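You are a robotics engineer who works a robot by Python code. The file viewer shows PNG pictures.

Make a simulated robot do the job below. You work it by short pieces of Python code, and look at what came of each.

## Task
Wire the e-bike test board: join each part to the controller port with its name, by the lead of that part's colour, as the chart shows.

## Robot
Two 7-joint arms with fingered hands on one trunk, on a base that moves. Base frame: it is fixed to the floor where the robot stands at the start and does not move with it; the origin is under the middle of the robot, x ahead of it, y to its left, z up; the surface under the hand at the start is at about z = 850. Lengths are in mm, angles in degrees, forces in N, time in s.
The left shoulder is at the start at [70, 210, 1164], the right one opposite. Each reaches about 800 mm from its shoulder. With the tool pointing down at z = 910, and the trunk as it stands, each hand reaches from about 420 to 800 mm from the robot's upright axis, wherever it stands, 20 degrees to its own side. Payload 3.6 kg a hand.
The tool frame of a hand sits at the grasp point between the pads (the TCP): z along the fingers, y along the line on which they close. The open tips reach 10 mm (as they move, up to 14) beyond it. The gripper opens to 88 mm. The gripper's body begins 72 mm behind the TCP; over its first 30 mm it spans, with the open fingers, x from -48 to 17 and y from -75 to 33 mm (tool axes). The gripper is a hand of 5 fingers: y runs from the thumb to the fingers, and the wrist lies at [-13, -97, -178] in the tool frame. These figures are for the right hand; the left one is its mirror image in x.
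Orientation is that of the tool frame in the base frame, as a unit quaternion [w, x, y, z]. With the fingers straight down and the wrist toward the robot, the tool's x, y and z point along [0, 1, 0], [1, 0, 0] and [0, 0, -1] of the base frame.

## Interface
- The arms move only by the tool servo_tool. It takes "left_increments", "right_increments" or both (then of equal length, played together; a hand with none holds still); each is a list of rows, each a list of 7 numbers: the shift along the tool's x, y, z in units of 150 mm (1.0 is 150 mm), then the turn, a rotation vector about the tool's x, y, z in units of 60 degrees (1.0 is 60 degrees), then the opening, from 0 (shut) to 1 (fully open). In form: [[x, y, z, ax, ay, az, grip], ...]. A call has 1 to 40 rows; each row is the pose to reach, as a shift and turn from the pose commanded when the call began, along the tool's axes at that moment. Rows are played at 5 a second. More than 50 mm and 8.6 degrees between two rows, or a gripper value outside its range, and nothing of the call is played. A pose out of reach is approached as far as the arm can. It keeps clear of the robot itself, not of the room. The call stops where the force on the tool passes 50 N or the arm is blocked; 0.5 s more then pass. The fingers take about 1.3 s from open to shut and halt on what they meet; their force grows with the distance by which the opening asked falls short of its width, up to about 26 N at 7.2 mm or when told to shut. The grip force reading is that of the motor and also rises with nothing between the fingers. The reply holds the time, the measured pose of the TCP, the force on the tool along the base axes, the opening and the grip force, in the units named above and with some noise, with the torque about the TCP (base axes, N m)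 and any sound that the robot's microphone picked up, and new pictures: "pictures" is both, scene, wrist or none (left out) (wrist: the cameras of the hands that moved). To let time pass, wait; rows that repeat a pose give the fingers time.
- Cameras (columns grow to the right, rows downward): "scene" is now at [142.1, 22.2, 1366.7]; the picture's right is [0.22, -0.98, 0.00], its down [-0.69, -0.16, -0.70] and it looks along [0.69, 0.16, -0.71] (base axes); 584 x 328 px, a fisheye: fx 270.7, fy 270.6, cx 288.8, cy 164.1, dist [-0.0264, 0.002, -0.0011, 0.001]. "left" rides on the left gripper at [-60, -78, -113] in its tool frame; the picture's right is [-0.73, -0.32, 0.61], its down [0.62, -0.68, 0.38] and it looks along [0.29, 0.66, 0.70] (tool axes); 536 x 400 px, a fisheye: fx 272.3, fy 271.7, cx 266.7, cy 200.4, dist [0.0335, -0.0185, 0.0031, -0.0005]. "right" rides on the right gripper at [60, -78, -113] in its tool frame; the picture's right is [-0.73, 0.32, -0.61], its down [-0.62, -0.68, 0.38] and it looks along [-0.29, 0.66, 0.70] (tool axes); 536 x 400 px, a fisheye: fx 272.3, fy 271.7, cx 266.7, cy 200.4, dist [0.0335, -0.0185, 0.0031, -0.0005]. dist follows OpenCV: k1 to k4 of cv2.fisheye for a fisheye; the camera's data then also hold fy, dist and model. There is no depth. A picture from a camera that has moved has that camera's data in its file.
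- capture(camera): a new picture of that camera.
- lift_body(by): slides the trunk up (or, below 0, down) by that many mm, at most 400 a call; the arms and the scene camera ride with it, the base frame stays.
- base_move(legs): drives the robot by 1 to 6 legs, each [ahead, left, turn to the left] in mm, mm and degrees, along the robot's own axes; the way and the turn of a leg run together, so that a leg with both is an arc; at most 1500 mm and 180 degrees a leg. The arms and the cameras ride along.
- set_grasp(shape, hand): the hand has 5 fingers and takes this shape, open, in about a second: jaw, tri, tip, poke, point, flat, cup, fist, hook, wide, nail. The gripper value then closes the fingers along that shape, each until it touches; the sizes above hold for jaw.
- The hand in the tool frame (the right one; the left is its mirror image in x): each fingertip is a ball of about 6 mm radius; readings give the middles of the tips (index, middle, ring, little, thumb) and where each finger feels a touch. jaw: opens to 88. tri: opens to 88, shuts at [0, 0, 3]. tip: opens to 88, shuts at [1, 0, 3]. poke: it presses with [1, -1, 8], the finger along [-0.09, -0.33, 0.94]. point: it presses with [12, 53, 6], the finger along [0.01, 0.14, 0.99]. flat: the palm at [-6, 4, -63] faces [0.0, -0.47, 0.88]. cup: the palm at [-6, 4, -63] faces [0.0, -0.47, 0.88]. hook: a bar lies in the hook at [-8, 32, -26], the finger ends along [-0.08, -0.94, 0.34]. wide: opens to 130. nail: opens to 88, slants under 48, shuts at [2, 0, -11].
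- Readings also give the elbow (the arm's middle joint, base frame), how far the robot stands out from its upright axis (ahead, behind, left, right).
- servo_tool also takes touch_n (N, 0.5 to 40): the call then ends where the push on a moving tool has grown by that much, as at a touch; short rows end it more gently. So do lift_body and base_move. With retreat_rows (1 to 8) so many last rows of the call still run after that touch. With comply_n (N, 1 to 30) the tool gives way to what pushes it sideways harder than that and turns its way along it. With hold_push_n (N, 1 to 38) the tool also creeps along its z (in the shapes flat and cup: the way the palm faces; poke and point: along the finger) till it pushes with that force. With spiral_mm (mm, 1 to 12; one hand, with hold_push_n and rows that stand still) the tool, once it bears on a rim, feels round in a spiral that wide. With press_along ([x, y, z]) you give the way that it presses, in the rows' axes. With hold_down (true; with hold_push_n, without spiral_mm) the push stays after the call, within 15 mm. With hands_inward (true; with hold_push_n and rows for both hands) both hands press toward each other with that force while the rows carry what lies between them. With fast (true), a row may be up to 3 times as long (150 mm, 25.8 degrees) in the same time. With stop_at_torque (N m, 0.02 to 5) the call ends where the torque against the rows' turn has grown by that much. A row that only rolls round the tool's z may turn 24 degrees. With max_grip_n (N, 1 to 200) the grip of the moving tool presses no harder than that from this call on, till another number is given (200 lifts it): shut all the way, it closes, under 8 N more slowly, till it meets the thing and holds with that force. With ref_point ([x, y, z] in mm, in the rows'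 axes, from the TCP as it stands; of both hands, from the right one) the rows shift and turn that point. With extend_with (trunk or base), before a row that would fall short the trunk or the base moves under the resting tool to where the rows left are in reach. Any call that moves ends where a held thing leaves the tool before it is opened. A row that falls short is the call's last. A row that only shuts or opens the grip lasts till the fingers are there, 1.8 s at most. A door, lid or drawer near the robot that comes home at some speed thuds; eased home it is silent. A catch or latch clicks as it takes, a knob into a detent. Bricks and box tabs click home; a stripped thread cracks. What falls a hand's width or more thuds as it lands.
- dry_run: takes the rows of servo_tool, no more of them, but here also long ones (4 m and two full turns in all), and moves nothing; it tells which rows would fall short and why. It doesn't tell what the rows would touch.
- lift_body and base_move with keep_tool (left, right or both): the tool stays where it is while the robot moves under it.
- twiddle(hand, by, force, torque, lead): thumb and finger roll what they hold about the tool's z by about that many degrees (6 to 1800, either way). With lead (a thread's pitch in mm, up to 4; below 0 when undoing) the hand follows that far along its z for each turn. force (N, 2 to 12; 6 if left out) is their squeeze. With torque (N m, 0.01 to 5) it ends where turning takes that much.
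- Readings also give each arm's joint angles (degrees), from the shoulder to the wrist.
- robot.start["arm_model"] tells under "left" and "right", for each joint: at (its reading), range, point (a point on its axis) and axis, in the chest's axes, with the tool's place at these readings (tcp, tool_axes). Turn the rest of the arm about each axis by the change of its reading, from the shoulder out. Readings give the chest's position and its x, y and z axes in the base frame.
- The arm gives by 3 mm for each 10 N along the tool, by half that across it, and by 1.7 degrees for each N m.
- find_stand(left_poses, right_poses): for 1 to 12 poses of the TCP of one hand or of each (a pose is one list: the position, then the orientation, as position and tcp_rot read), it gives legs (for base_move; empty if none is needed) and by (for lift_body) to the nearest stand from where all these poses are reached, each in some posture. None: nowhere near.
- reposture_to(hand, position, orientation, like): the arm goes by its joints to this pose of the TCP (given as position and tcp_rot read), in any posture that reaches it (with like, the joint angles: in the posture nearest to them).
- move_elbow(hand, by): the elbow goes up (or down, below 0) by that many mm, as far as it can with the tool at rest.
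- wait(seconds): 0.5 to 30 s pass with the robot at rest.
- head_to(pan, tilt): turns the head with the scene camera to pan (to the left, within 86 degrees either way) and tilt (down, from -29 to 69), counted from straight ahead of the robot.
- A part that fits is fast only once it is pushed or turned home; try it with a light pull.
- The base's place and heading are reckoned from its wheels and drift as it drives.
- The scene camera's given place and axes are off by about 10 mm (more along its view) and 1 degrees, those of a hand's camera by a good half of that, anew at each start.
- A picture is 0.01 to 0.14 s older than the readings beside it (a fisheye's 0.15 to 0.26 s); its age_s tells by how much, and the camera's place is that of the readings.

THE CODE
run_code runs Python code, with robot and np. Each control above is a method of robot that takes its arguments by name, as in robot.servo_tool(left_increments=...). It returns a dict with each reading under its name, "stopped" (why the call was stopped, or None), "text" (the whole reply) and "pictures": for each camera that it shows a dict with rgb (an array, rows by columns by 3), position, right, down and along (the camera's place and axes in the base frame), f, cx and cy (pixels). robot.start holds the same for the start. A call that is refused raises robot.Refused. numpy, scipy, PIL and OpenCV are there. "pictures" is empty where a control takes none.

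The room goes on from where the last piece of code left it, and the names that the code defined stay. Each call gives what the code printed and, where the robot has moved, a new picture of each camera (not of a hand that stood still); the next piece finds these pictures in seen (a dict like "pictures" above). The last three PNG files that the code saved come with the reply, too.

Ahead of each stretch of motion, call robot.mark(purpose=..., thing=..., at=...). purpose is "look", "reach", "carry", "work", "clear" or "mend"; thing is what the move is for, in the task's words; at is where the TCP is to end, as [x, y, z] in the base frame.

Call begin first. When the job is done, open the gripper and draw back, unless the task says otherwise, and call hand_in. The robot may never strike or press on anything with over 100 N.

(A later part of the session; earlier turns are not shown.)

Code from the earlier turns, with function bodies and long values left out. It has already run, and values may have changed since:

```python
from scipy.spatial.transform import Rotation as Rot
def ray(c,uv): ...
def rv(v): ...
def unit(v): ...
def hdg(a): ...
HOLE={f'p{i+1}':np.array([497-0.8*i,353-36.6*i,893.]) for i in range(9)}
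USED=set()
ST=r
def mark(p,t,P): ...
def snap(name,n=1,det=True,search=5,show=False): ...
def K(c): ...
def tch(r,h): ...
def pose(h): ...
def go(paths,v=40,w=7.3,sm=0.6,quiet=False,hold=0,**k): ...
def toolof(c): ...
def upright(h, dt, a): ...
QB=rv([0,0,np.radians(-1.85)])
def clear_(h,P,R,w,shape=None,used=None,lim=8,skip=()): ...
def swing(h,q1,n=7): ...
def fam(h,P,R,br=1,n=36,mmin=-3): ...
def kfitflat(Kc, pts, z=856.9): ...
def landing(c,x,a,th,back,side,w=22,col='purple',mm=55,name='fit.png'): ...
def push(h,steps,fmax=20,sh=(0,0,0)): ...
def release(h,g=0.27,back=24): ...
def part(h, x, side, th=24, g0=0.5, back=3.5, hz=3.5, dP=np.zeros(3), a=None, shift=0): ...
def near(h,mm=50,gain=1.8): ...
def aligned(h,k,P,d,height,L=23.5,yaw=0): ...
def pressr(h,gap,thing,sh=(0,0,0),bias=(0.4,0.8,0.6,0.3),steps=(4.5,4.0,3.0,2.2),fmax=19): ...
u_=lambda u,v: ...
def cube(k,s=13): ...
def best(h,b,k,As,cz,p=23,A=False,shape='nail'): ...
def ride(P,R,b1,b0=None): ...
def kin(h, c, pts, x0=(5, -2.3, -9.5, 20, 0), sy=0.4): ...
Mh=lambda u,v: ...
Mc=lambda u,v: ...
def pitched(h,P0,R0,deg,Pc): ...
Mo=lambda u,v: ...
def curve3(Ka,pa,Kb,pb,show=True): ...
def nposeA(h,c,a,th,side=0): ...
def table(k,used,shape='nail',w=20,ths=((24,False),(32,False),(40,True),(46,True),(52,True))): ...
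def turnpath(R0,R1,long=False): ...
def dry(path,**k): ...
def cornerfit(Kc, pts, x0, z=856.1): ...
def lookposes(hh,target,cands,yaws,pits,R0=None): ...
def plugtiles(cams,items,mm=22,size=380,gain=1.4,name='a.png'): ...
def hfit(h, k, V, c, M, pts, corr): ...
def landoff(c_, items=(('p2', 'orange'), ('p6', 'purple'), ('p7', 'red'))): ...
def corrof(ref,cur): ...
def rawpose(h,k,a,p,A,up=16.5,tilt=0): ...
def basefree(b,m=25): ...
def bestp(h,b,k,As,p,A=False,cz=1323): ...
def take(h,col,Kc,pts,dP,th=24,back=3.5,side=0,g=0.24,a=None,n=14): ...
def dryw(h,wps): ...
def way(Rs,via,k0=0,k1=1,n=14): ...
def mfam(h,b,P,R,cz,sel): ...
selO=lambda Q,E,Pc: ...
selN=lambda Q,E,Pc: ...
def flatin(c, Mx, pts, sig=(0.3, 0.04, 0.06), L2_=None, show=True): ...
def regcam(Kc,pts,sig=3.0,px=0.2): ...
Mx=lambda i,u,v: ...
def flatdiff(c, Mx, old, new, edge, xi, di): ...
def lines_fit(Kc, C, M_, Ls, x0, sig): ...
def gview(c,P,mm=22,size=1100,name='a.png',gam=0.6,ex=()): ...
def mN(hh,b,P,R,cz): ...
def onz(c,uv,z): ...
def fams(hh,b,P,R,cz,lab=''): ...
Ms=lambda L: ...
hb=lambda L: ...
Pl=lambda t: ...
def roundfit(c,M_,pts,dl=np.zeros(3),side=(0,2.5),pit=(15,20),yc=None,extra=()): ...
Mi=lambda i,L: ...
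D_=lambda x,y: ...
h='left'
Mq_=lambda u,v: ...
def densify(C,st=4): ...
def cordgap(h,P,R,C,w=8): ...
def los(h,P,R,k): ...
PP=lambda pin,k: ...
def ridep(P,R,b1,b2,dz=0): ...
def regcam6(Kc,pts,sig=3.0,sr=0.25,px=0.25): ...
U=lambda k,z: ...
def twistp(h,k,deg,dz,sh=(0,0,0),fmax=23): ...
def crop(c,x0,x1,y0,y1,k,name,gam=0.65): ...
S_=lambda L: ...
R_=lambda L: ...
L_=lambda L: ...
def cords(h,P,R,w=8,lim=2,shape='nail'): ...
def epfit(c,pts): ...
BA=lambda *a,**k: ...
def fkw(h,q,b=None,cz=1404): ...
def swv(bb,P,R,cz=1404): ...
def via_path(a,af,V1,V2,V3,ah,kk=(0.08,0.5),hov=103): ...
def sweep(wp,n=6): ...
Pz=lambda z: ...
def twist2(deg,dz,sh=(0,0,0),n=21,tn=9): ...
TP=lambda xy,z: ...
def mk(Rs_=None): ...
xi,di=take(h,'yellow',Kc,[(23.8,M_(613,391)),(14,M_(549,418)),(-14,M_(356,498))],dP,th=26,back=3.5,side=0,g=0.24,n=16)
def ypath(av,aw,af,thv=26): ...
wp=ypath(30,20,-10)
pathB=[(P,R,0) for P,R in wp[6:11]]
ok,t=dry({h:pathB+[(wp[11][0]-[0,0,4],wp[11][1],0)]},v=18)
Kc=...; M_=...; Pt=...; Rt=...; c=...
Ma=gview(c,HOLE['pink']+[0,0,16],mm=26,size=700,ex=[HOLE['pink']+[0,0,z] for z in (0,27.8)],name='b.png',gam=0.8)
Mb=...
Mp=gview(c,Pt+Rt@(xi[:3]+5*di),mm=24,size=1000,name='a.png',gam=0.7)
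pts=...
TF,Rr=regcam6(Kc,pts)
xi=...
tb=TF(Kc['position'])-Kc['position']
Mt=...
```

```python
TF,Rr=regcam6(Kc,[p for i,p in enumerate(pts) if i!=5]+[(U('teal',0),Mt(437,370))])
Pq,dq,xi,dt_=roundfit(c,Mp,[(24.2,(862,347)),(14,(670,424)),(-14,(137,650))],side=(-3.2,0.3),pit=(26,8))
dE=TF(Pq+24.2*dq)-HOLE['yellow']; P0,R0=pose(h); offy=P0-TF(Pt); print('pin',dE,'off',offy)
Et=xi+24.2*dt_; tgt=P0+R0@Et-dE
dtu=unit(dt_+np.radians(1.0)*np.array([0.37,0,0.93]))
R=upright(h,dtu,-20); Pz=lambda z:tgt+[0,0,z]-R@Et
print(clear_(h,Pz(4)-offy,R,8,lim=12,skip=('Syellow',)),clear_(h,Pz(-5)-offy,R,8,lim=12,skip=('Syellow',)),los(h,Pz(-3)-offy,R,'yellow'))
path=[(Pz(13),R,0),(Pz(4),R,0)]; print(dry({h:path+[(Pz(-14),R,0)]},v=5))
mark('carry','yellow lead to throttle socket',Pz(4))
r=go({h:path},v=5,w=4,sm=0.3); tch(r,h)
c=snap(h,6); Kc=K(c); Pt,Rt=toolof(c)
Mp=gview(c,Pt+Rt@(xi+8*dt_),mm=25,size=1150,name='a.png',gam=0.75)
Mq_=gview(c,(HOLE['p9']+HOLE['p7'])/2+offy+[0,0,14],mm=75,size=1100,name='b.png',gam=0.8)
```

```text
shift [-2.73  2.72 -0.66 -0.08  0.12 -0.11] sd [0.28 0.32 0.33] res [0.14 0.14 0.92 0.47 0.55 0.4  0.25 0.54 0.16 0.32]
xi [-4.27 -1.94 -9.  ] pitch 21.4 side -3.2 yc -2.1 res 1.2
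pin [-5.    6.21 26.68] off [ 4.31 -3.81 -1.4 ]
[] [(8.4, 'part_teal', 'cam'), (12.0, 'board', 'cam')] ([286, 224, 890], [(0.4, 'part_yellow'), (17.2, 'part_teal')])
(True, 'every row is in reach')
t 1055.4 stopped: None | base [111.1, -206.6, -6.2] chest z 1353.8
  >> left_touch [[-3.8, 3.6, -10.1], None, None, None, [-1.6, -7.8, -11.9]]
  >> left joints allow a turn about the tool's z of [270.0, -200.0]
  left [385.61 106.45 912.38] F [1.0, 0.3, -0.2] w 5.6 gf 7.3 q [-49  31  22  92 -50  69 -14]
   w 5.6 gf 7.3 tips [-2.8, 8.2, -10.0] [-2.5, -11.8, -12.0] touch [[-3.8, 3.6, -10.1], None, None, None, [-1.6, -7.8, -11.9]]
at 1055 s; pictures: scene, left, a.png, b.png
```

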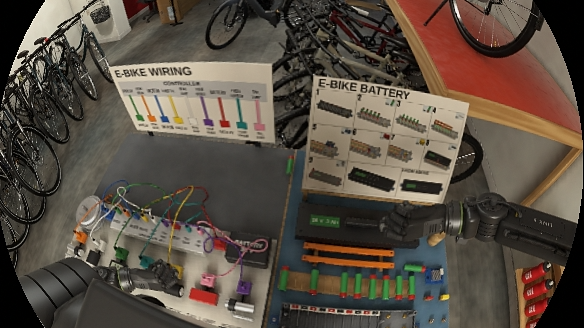

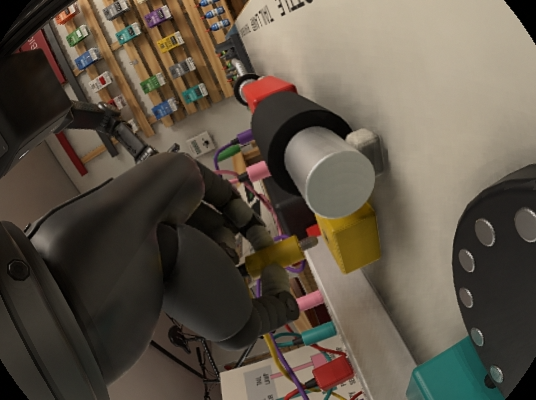

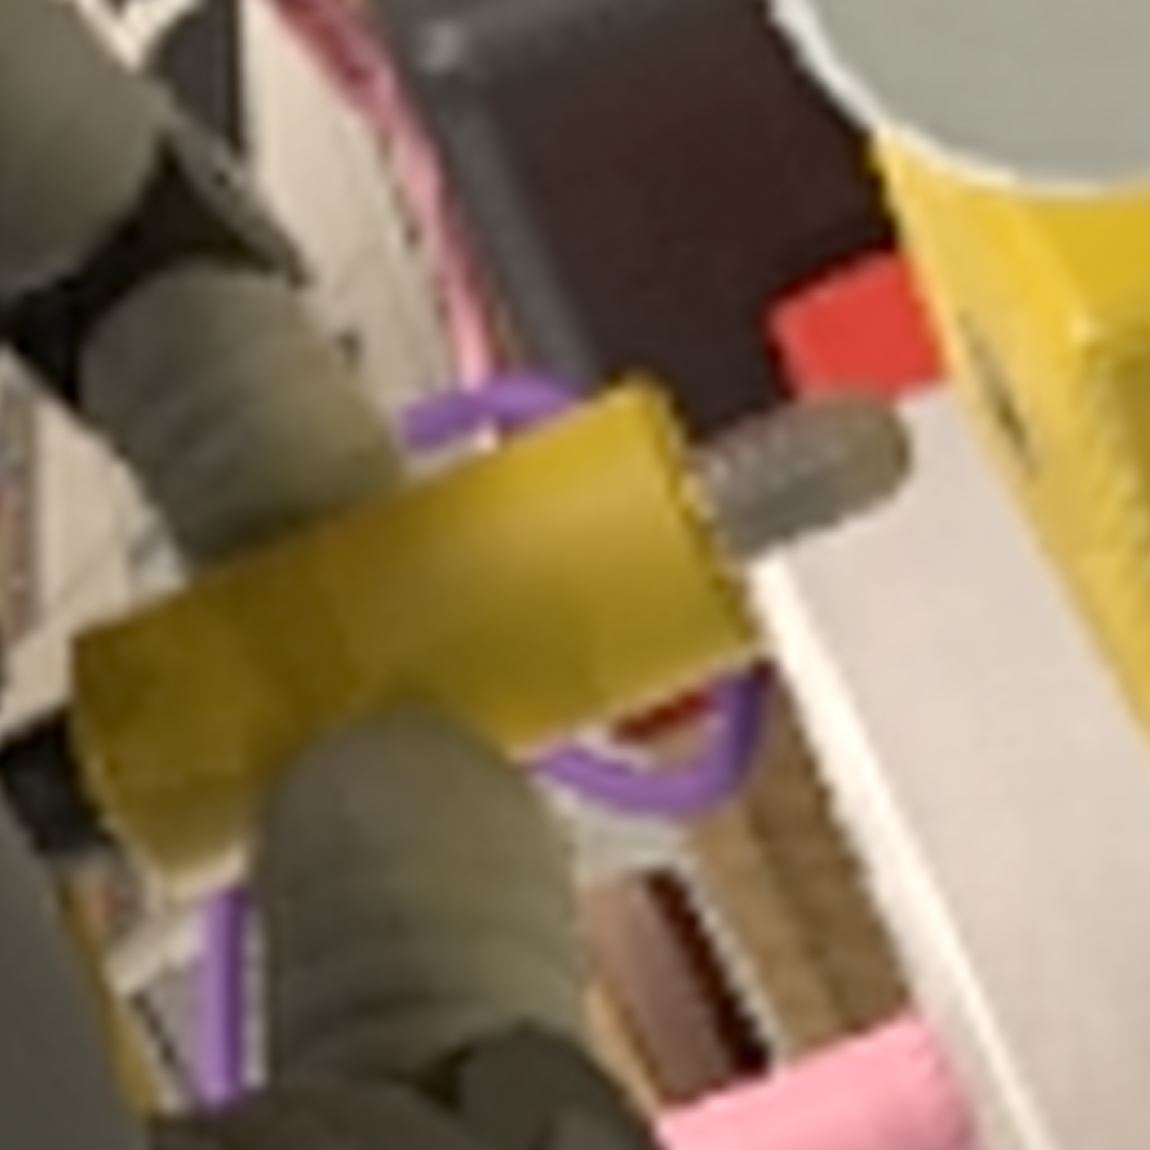

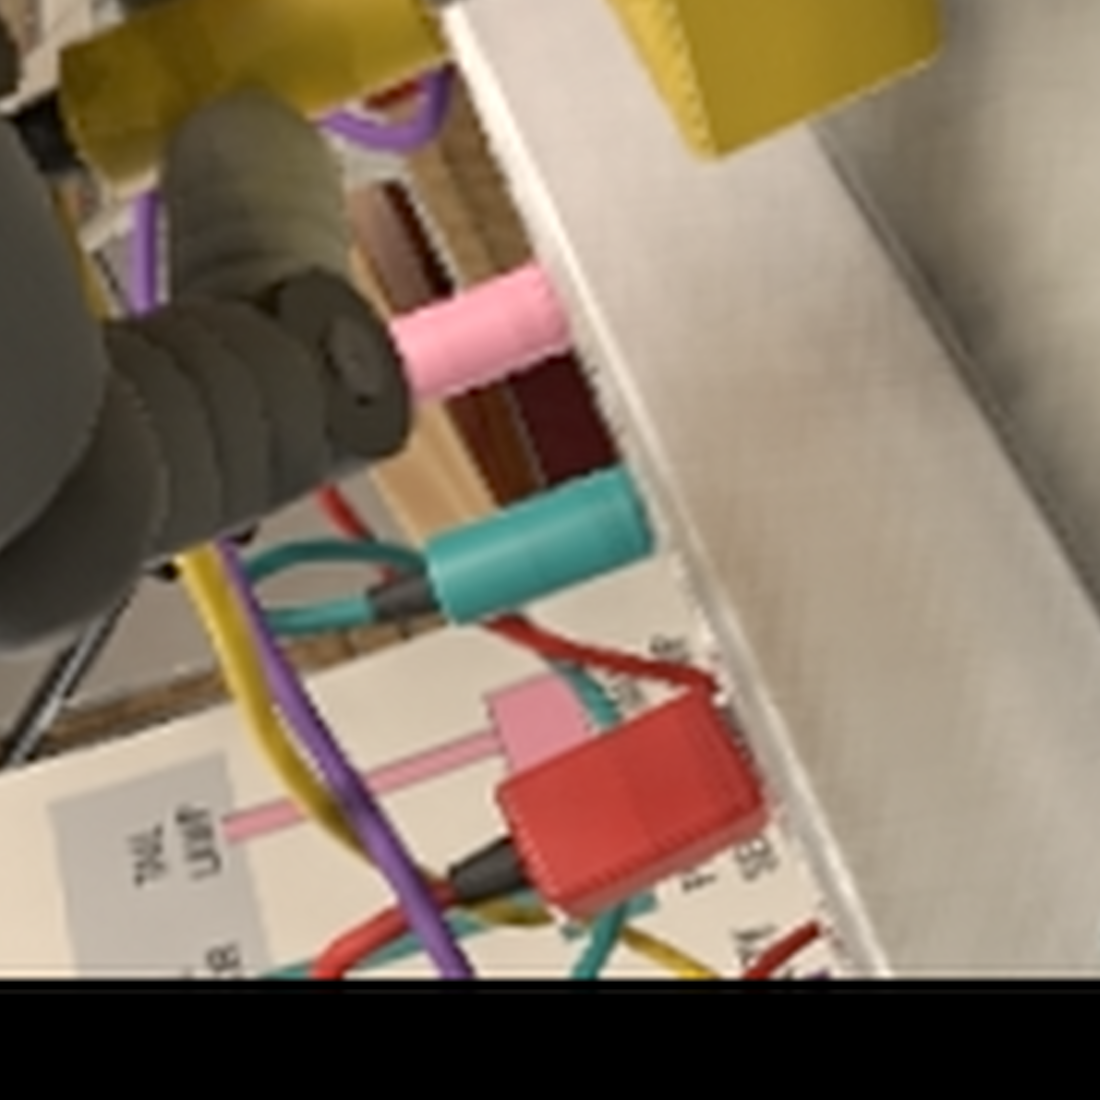

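```python
TF,Rr=regcam6(Kc,[(U('yellow',0),Mp(1000,395)),(U('yellow',0),Mp(1000,395)),(U('p9',0),Mq_(557,302)),(U('p8',0),Mq_(636,508)),(U('p7',36),Mq_(452,885))],sr=0.2)
Pq,dq,xi,dt_=roundfit(c,Mp,[(24.2,(913,428)),(14,(707,510)),(-14,(122,765))],side=(-3.2,0.3),pit=(22,8))
print('pin',TF(Pq+24.2*dq)-HOLE['yellow'],Rr@dq,'off',pose(h)[0]-TF(Pt),'by former offset',pose(h)[0]-offy+pose(h)[1]@(xi+24.2*dt_)-HOLE['yellow'])
```

```text
shift [ 1.89 -3.19 -0.41 -0.04 -0.1   0.6 ] sd [0.47 0.72 0.41] res [0.26 0.26 0.66 1.5  0.99]
xi [-4.35 -1.9  -8.82] pitch 20.5 side -3.2 yc -2.0 res 1.3
pin [ 4.89 -5.35  2.79] [-0.03  0.01 -1.  ] off [-1.03  1.54 -0.23] by former offset [-0.46  0.05  3.98]
at 1055 s; pictures: none, as the robot has not moved
```

```python
P0,R0=pose(h); tb=(P0-offy)-Pt; print(tb,np.degrees(Rot.from_matrix(R0@Rt.T).as_rotvec()))
blk=lambda k,zs=(-0.5,):[HOLE[k]-tb+QB@[i*15,j*15,z] for i in (-1,1) for j in (-1,1) for z in zs]
Mt=gview(c,HOLE['teal']-tb+[-8,-12,-10],mm=22,size=800,ex=blk('teal',(-0.5,-24.5)),name='b.png',gam=0.8)
Mq_=gview(c,(HOLE['p9']+HOLE['p7'])/2-tb+[0,14,14],mm=85,size=1200,name='a.png',gam=0.8,ex=[HOLE[k]-tb+[0,0,z] for k in ('p9','p8','p7') for z in (0,27.8,36)]+blk('yellow',(-0.5,-24.5))+[HOLE['yellow']-tb])
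My=gview(c,HOLE['yellow']-tb+[0,0,-8],mm=30,size=800,ex=blk('yellow',(-0.5,-24.5))+[HOLE['yellow']-tb],name='c.png',gam=0.8)
```

```text
[-2.37  3.23  1.02] [-0.13  0.03  0.08]
at 1055 s; pictures: b.png, a.png, c.png
```

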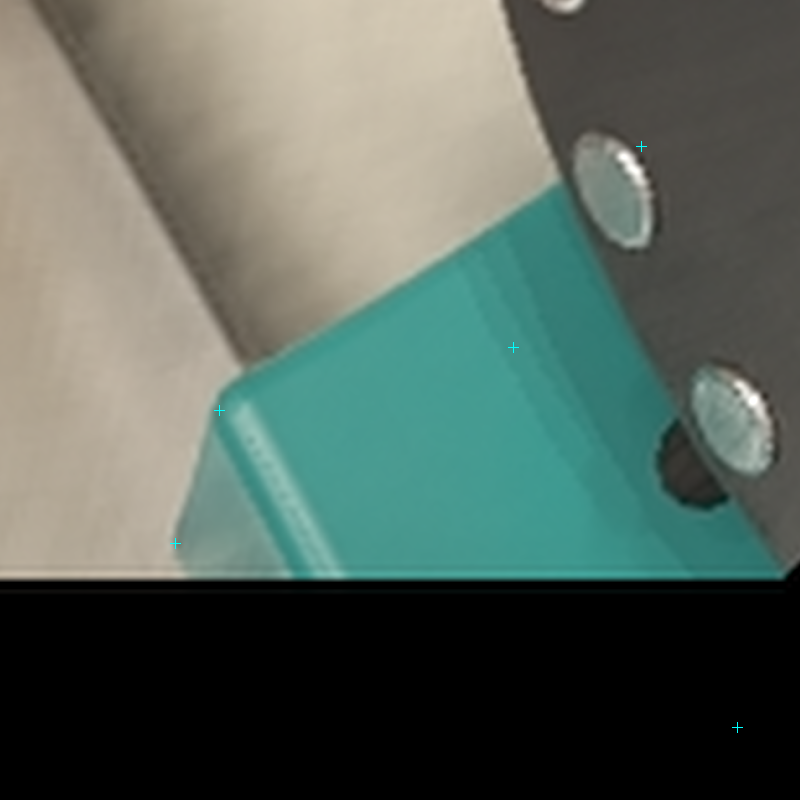

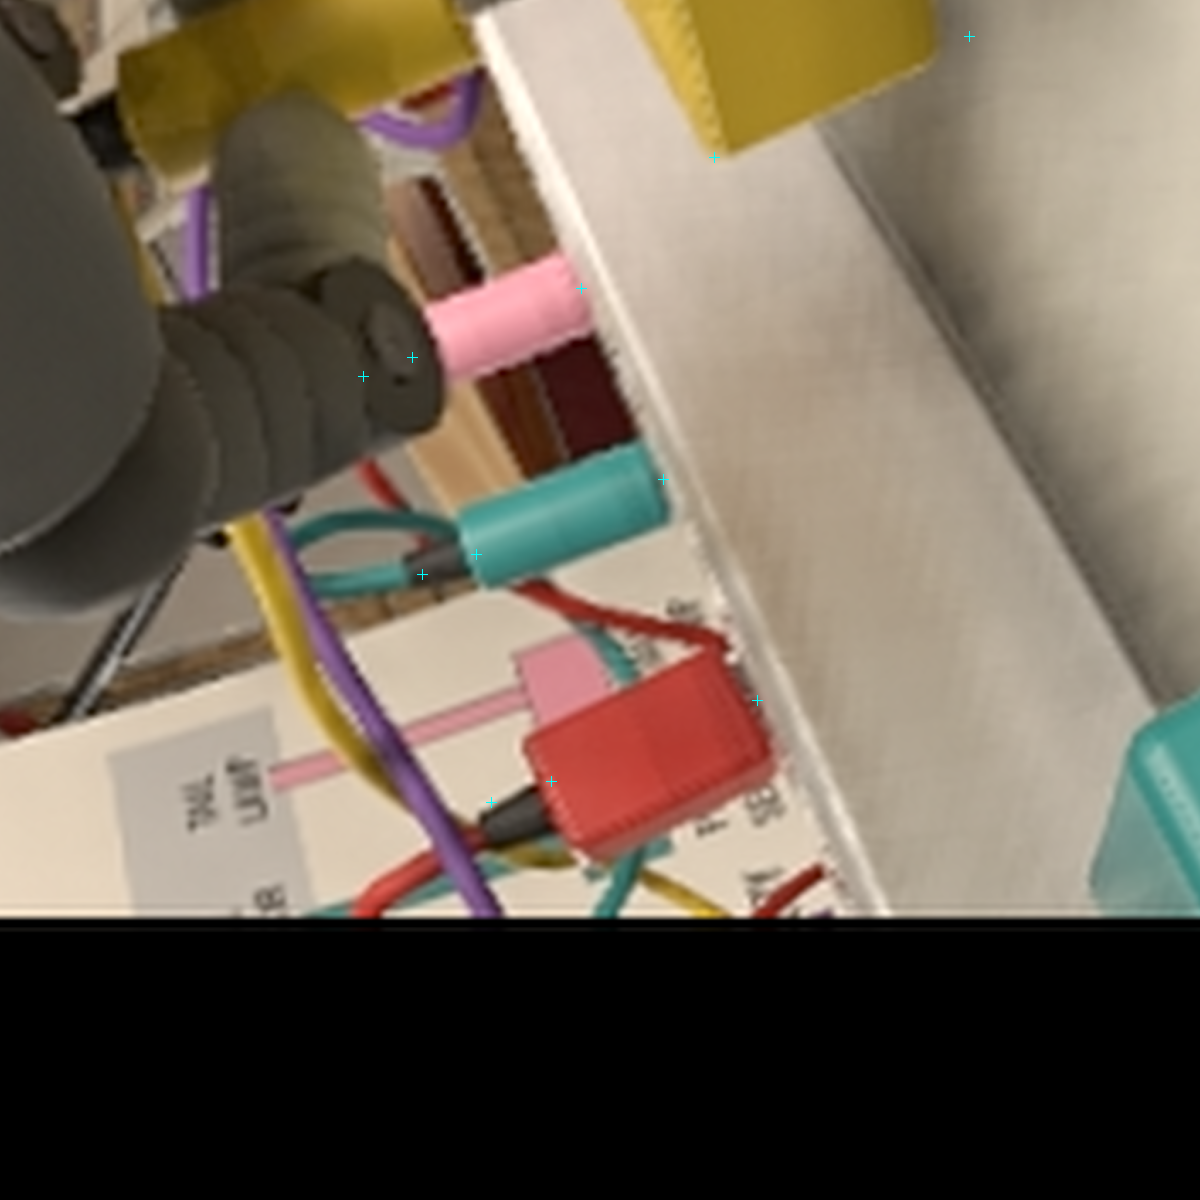

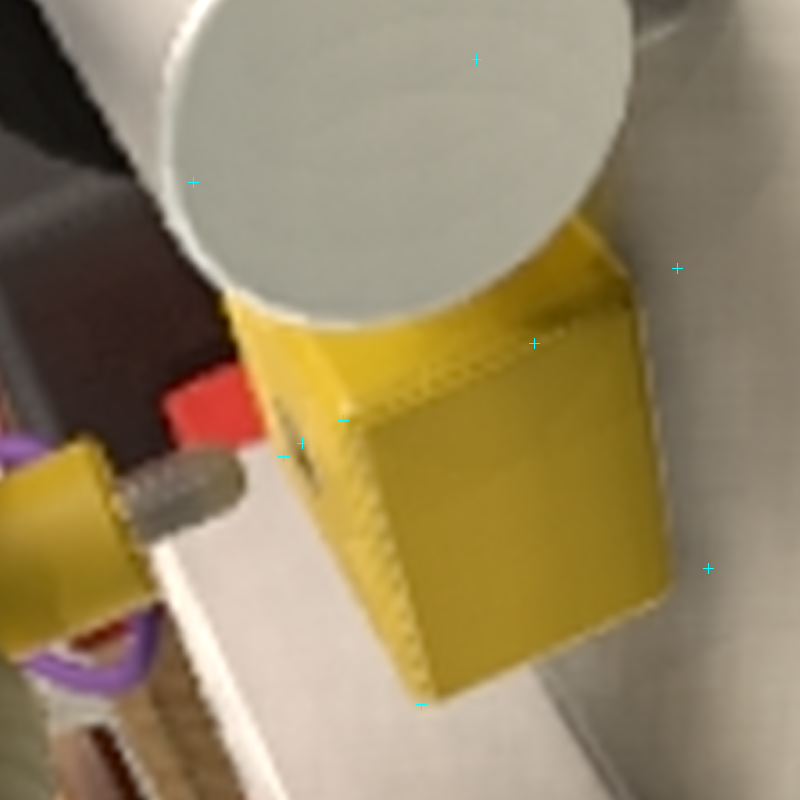

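```python
P0,R0=pose(h); mark('work','yellow lead into throttle socket',P0+[0,0,-14])
r=go({h:[(P0+[0.3,-0.3,-2],R0,0),(P0+[0.3,-0.3,-8.3],R0,0)]},v=2.0,sm=0.3,touch_n=3.5); tch(r,h)
c=snap(h,4); Kc=K(c); Pt,Rt=toolof(c)
Mp=gview(c,Pt+Rt@(xi+8*dt_),mm=25,size=1150,name='a.png',gam=0.75,ex=[Pt+Rt@xi+[0,0,z] for z in (12,-22)])
```

```text
t 1057.3 stopped: stopped in row 6 (left hand): the force on the tool changed by as much as was asked; the commanded pose now lies on the row's line, as far along as the tool got | base [111.1, -206.6, -6.2] chest z 1353.8
  >> left_touch [[-2.7, 5.2, -10.8], None, None, None, [-1.0, -7.6, -10.9]]
  >> left joints allow a turn about the tool's z of [270.0, -200.0]
  >> stopped in row 6 (left hand) the force on the tool changed by as much as was asked; the commanded pose now lies on the row's line, as far along as the tool got
  left [386.38 105.38 905.2 ] F [-0.8, -1.6, 1.0] w 5.0 gf 11.5 q [-48  30  21  90 -50  69 -15]
   w 5.0 gf 11.5 tips [-3.5, 7.1, -9.8] [-1.0, -12.0, -11.5] touch [[-2.7, 5.2, -10.8], None, None, None, [-1.0, -7.6, -10.9]]
at 1057 s; pictures: scene, left, a.png
```

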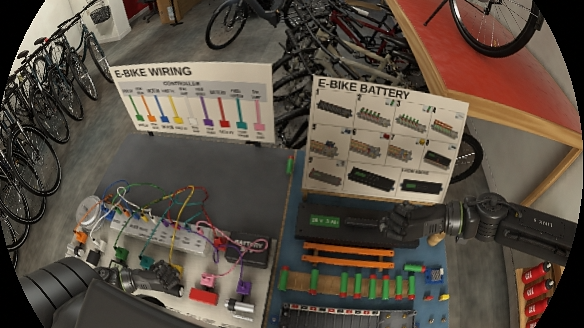

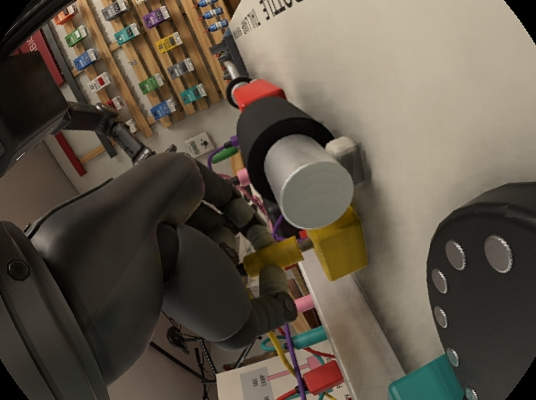

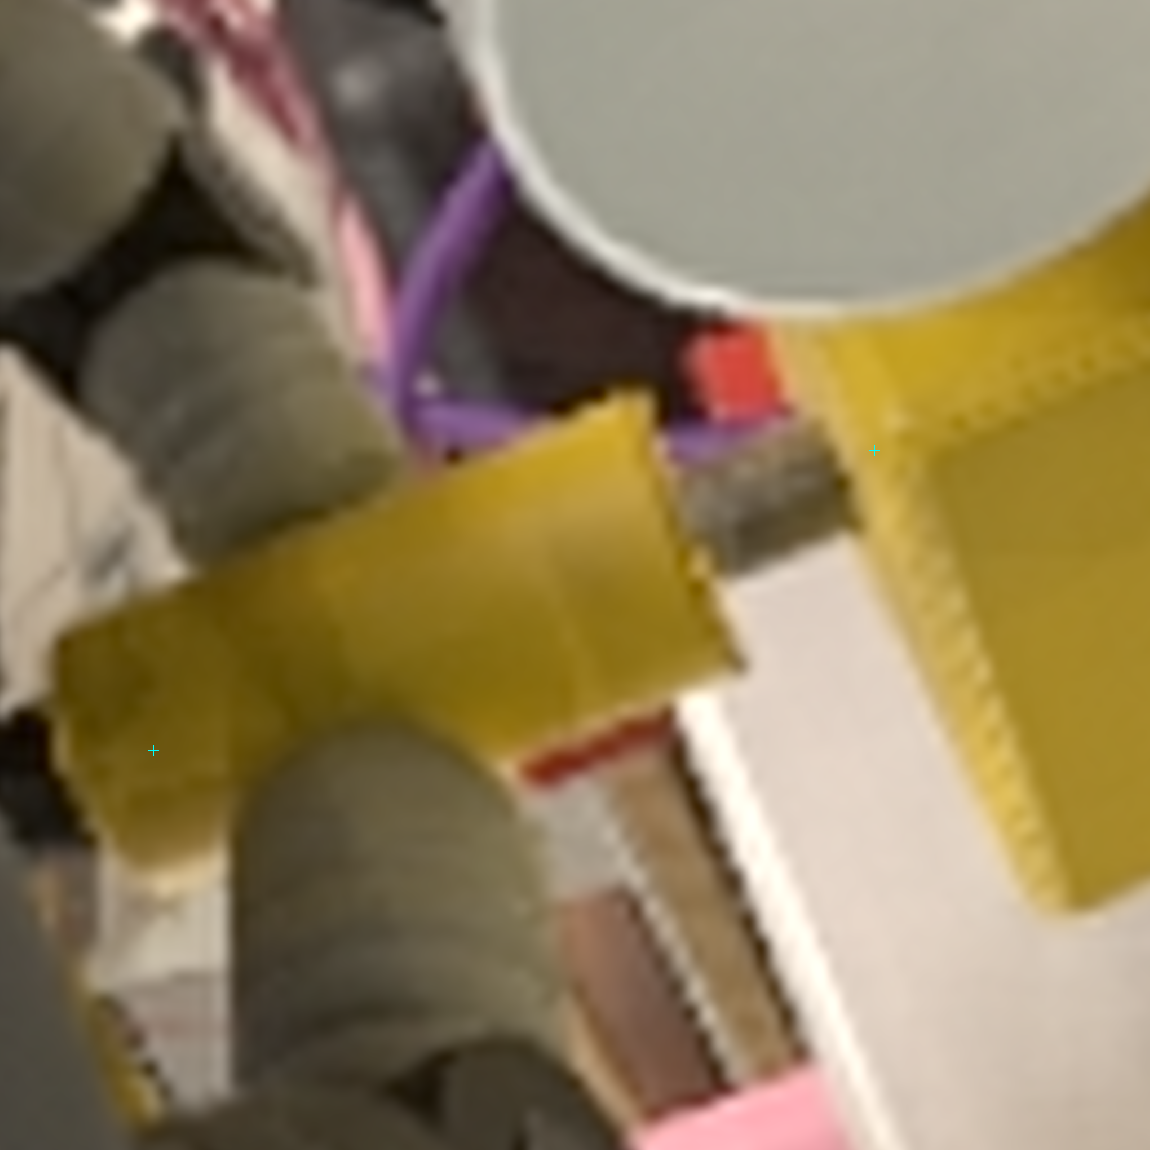

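```python
P0,R0=pose(h); pcn=np.array([-2.3,-1.8,-11.0]); C=P0+R0@pcn
Rr=rv(R0[:,1]*np.radians(8)); 
if (Rr@R0[:,2])[2]>R0[2,2]: Rr=Rr.T
R=Rr@R0; print(np.degrees(np.arcsin(-R[2,2])),clear_(h,C+[0,0,-11]-R@pcn-offy,R,8,lim=12,skip=('Syellow',)))
path=[(P0+[0,0,-2.0],R0,0),(C+[0.1,0.3,-3.2]-R@pcn,R,0)]; print(dry({h:path+[(C+[0,0,-14]-R@pcn,R,0)]},v=1.5,w=2))
r=go({h:path},v=1.5,w=2.0,sm=0.3,touch_n=9,hold=1); tch(r,h)
c=snap(h,4); Kc=K(c); Pt,Rt=toolof(c)
Mp=gview(c,Pt+Rt@(xi+6*dt_),mm=25,size=1150,name='a.png',gam=0.75,ex=[Pt+Rt@xi+[0,0,z] for z in (12,-22)])
```

```text
30.54479829834095 [(7.9, 'part_yellow', 'idx3')]
(True, 'every row is in reach')
t 1059.0 stopped: None | base [111.1, -206.6, -6.2] chest z 1354.9
  >> left_touch [[-3.3, 4.7, -10.3], None, None, None, [-1.3, -7.7, -11.2]]
  >> left joints allow a turn about the tool's z of [110.0, -180.0]
  left [385.95 105.8  900.97] F [0.6, -2.0, 4.8] w 5.5 gf 16.2 q [-50  34  20  94 -53  64  -6]
   w 5.5 gf 16.2 tips [-3.5, 7.1, -9.8] [-1.0, -12.0, -11.5] touch [[-3.3, 4.7, -10.3], None, None, None, [-1.3, -7.7, -11.2]]
at 1059 s; pictures: scene, left, a.png
```

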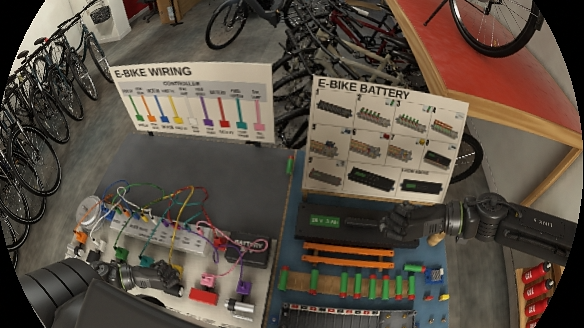

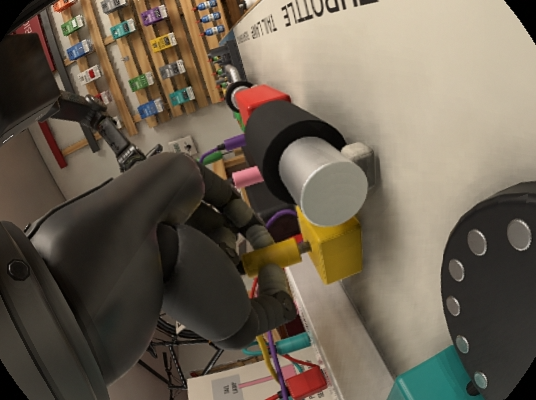

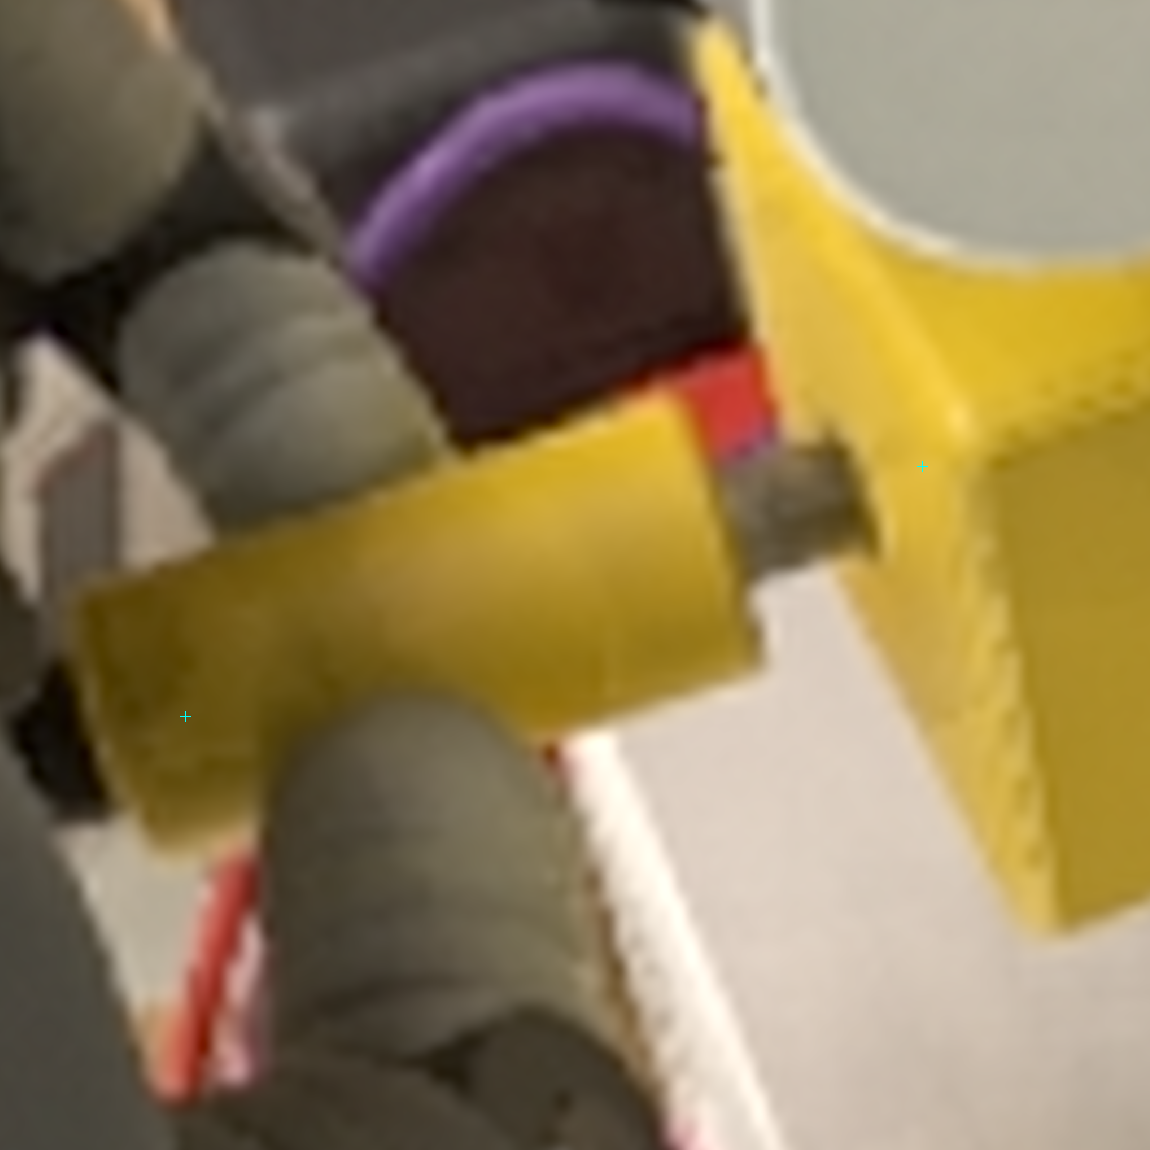

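```python
P0,R0=pose(h); C=P0+R0@pcn; Rr=rv(hdg(-20)*np.radians(-3.0)); print('thumb side goes',(Rr@(-R0[:,1]))[2]-(-R0[:,1])[2]); R=Rr@R0; ts=hdg(70)
r=go({h:[(C+0.9*ts+[0,0,-5.6]-R@pcn,R,0)]},v=1.3,w=1.6,sm=0.3,touch_n=11,hold=1,quiet=True,max_grip_n=19); print('snap' in r['text'],r[h+'_force'],r[h+'_moment']); tch(r,h)
c=snap(h,4); Kc=K(c); Pt,Rt=toolof(c)
Mp=gview(c,Pt+Rt@(xi+6*dt_),mm=25,size=1150,name='a.png',gam=0.75,ex=[Pt+Rt@xi+[0,0,z] for z in (12,-22)])
```

```text
thumb side goes -0.052173694763629694
False [0.6, -1.8, 12.2] [0.06, 0.09, 0.05]
   w 5.4 gf 19.1 tips [-2.9, 7.8, -9.9] [0.6, -10.9, -11.7] touch [[-2.2, 5.0, -10.1], None, None, None, [-0.5, -7.2, -11.8]]
at 1061 s; pictures: scene, left, a.png
```

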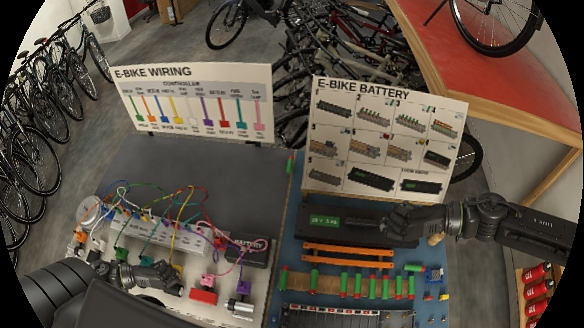

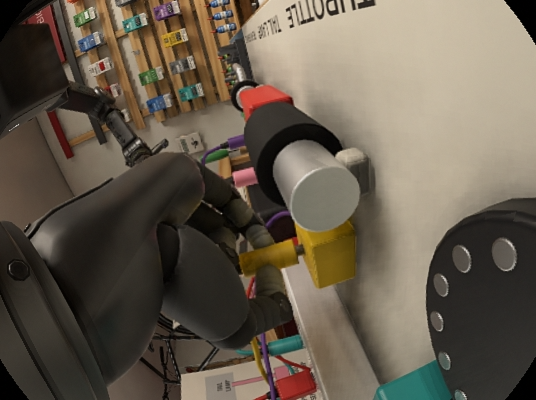

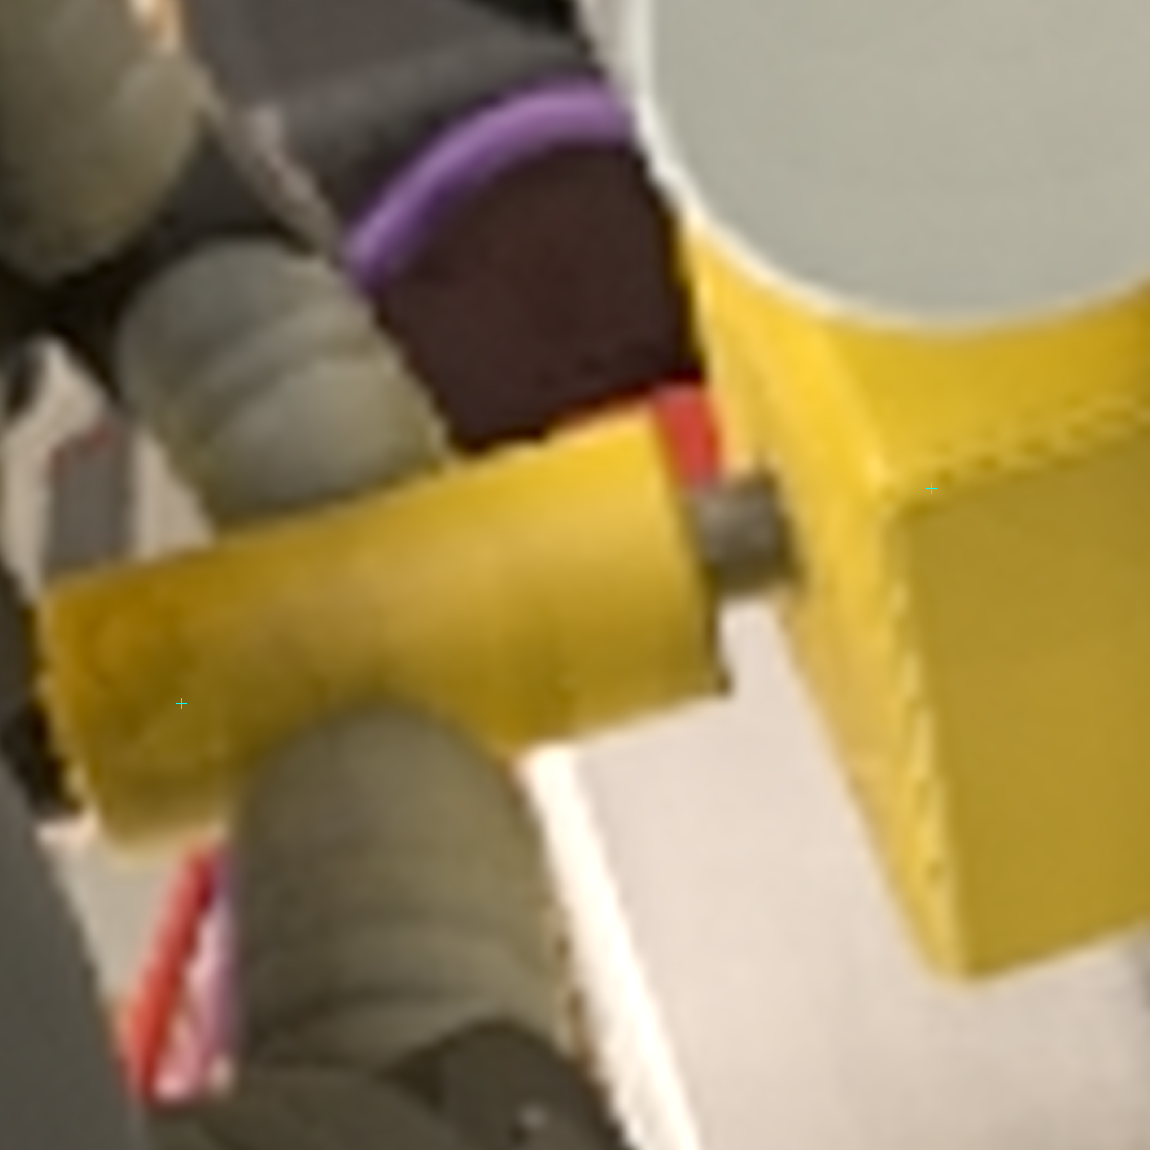

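```python
sn=twist2(5,3.0,sh=0.3*ts)
c=snap(h,4); Kc=K(c); Pt,Rt=toolof(c)
Mp=gview(c,Pt+Rt@(xi+6*dt_),mm=25,size=1150,name='a.png',gam=0.75,ex=[Pt+Rt@xi+[0,0,z] for z in (12,-22)])
```

```text
SNAP [0.9, -1.8, 10.5] [0.02, 0.06, -0.01]
   w 5.3 gf 21.1 tips [-2.9, 6.8, -10.0] [0.3, -11.5, -11.7] touch [[-3.0, 5.2, -9.0], None, None, None, [-1.2, -6.6, -10.8]]
at 1062 s; pictures: scene, left, a.png
```

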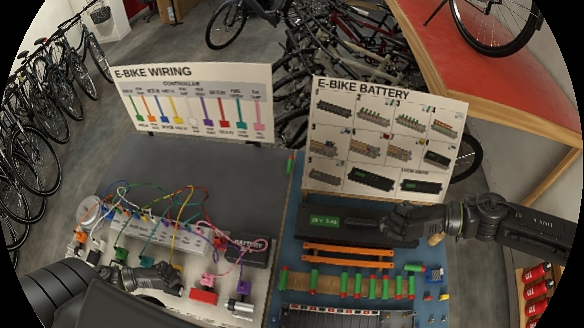

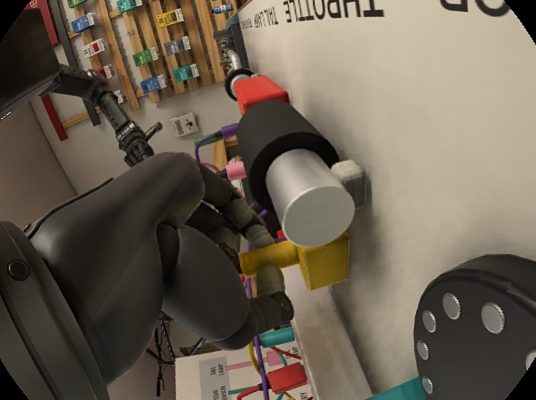

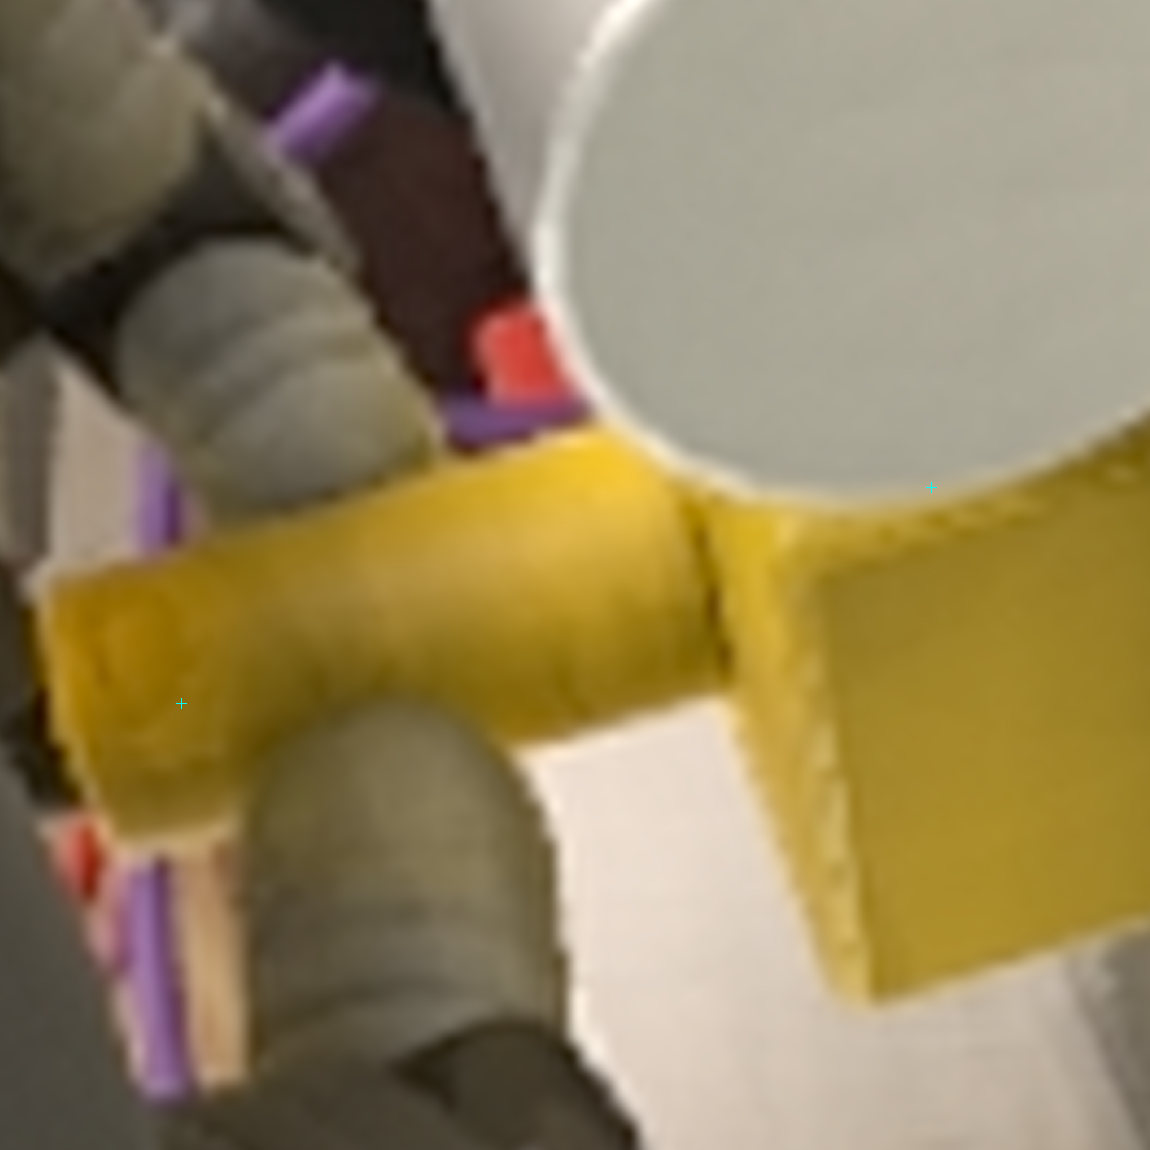

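```python
USED.add('yellow'); r=release(h,g=0.22)
P0,R0=pose(h); fw=unit(R0[:,2]*[1,1,0])
path=[(P0-fw*9+[0,0,7],R0,0.22),(P0-fw*18+[0,0,22],R0,0.22)]
mark('clear','yellow plug',P0-fw*30+[0,0,110])
r=go({h:path},v=8,sm=0.4); tch(r,h)
c=snap(h,10); Kc=K(c); Pt,Rt=toolof(c); tb=(pose(h)[0]-offy)-Pt; cA=c
Mq_=gview(c,HOLE['p7']-tb+[0,-10,14],mm=70,size=1300,name='a.png',gam=0.8,ex=[HOLE[k]-tb+[0,0,z] for k in ('p9','p8','p7','p6') for z in (0,27.8,36)])
My=gview(c,HOLE['yellow']-tb+[0,0,10],mm=32,size=800,name='b.png',gam=0.8)
```

```text
w 20.6 gf 0.1 tips [-3.0, 15.5, -11.3] [-2.3, -16.2, -11.1] touch [None, [6.6, 1.8, -21.2], None, None, None]
   F [-0.1, 0.0, 1.6] None
t 1065.4 stopped: None | base [111.1, -206.6, -6.2] chest z 1354.4
  >> left joints allow a turn about the tool's z of [110.0, -170.0]
  left [369.29 114.11 918.08] F [0.6, 0.5, 0.0] w 20.4 gf 0.0 q [-55  32  24  97 -49  63  -5]
   w 20.4 gf 0.0 tips [-3.0, 15.5, -11.3] [-2.3, -16.2, -11.1] touch None
at 1065 s; pictures: scene, left, a.png, b.png
```

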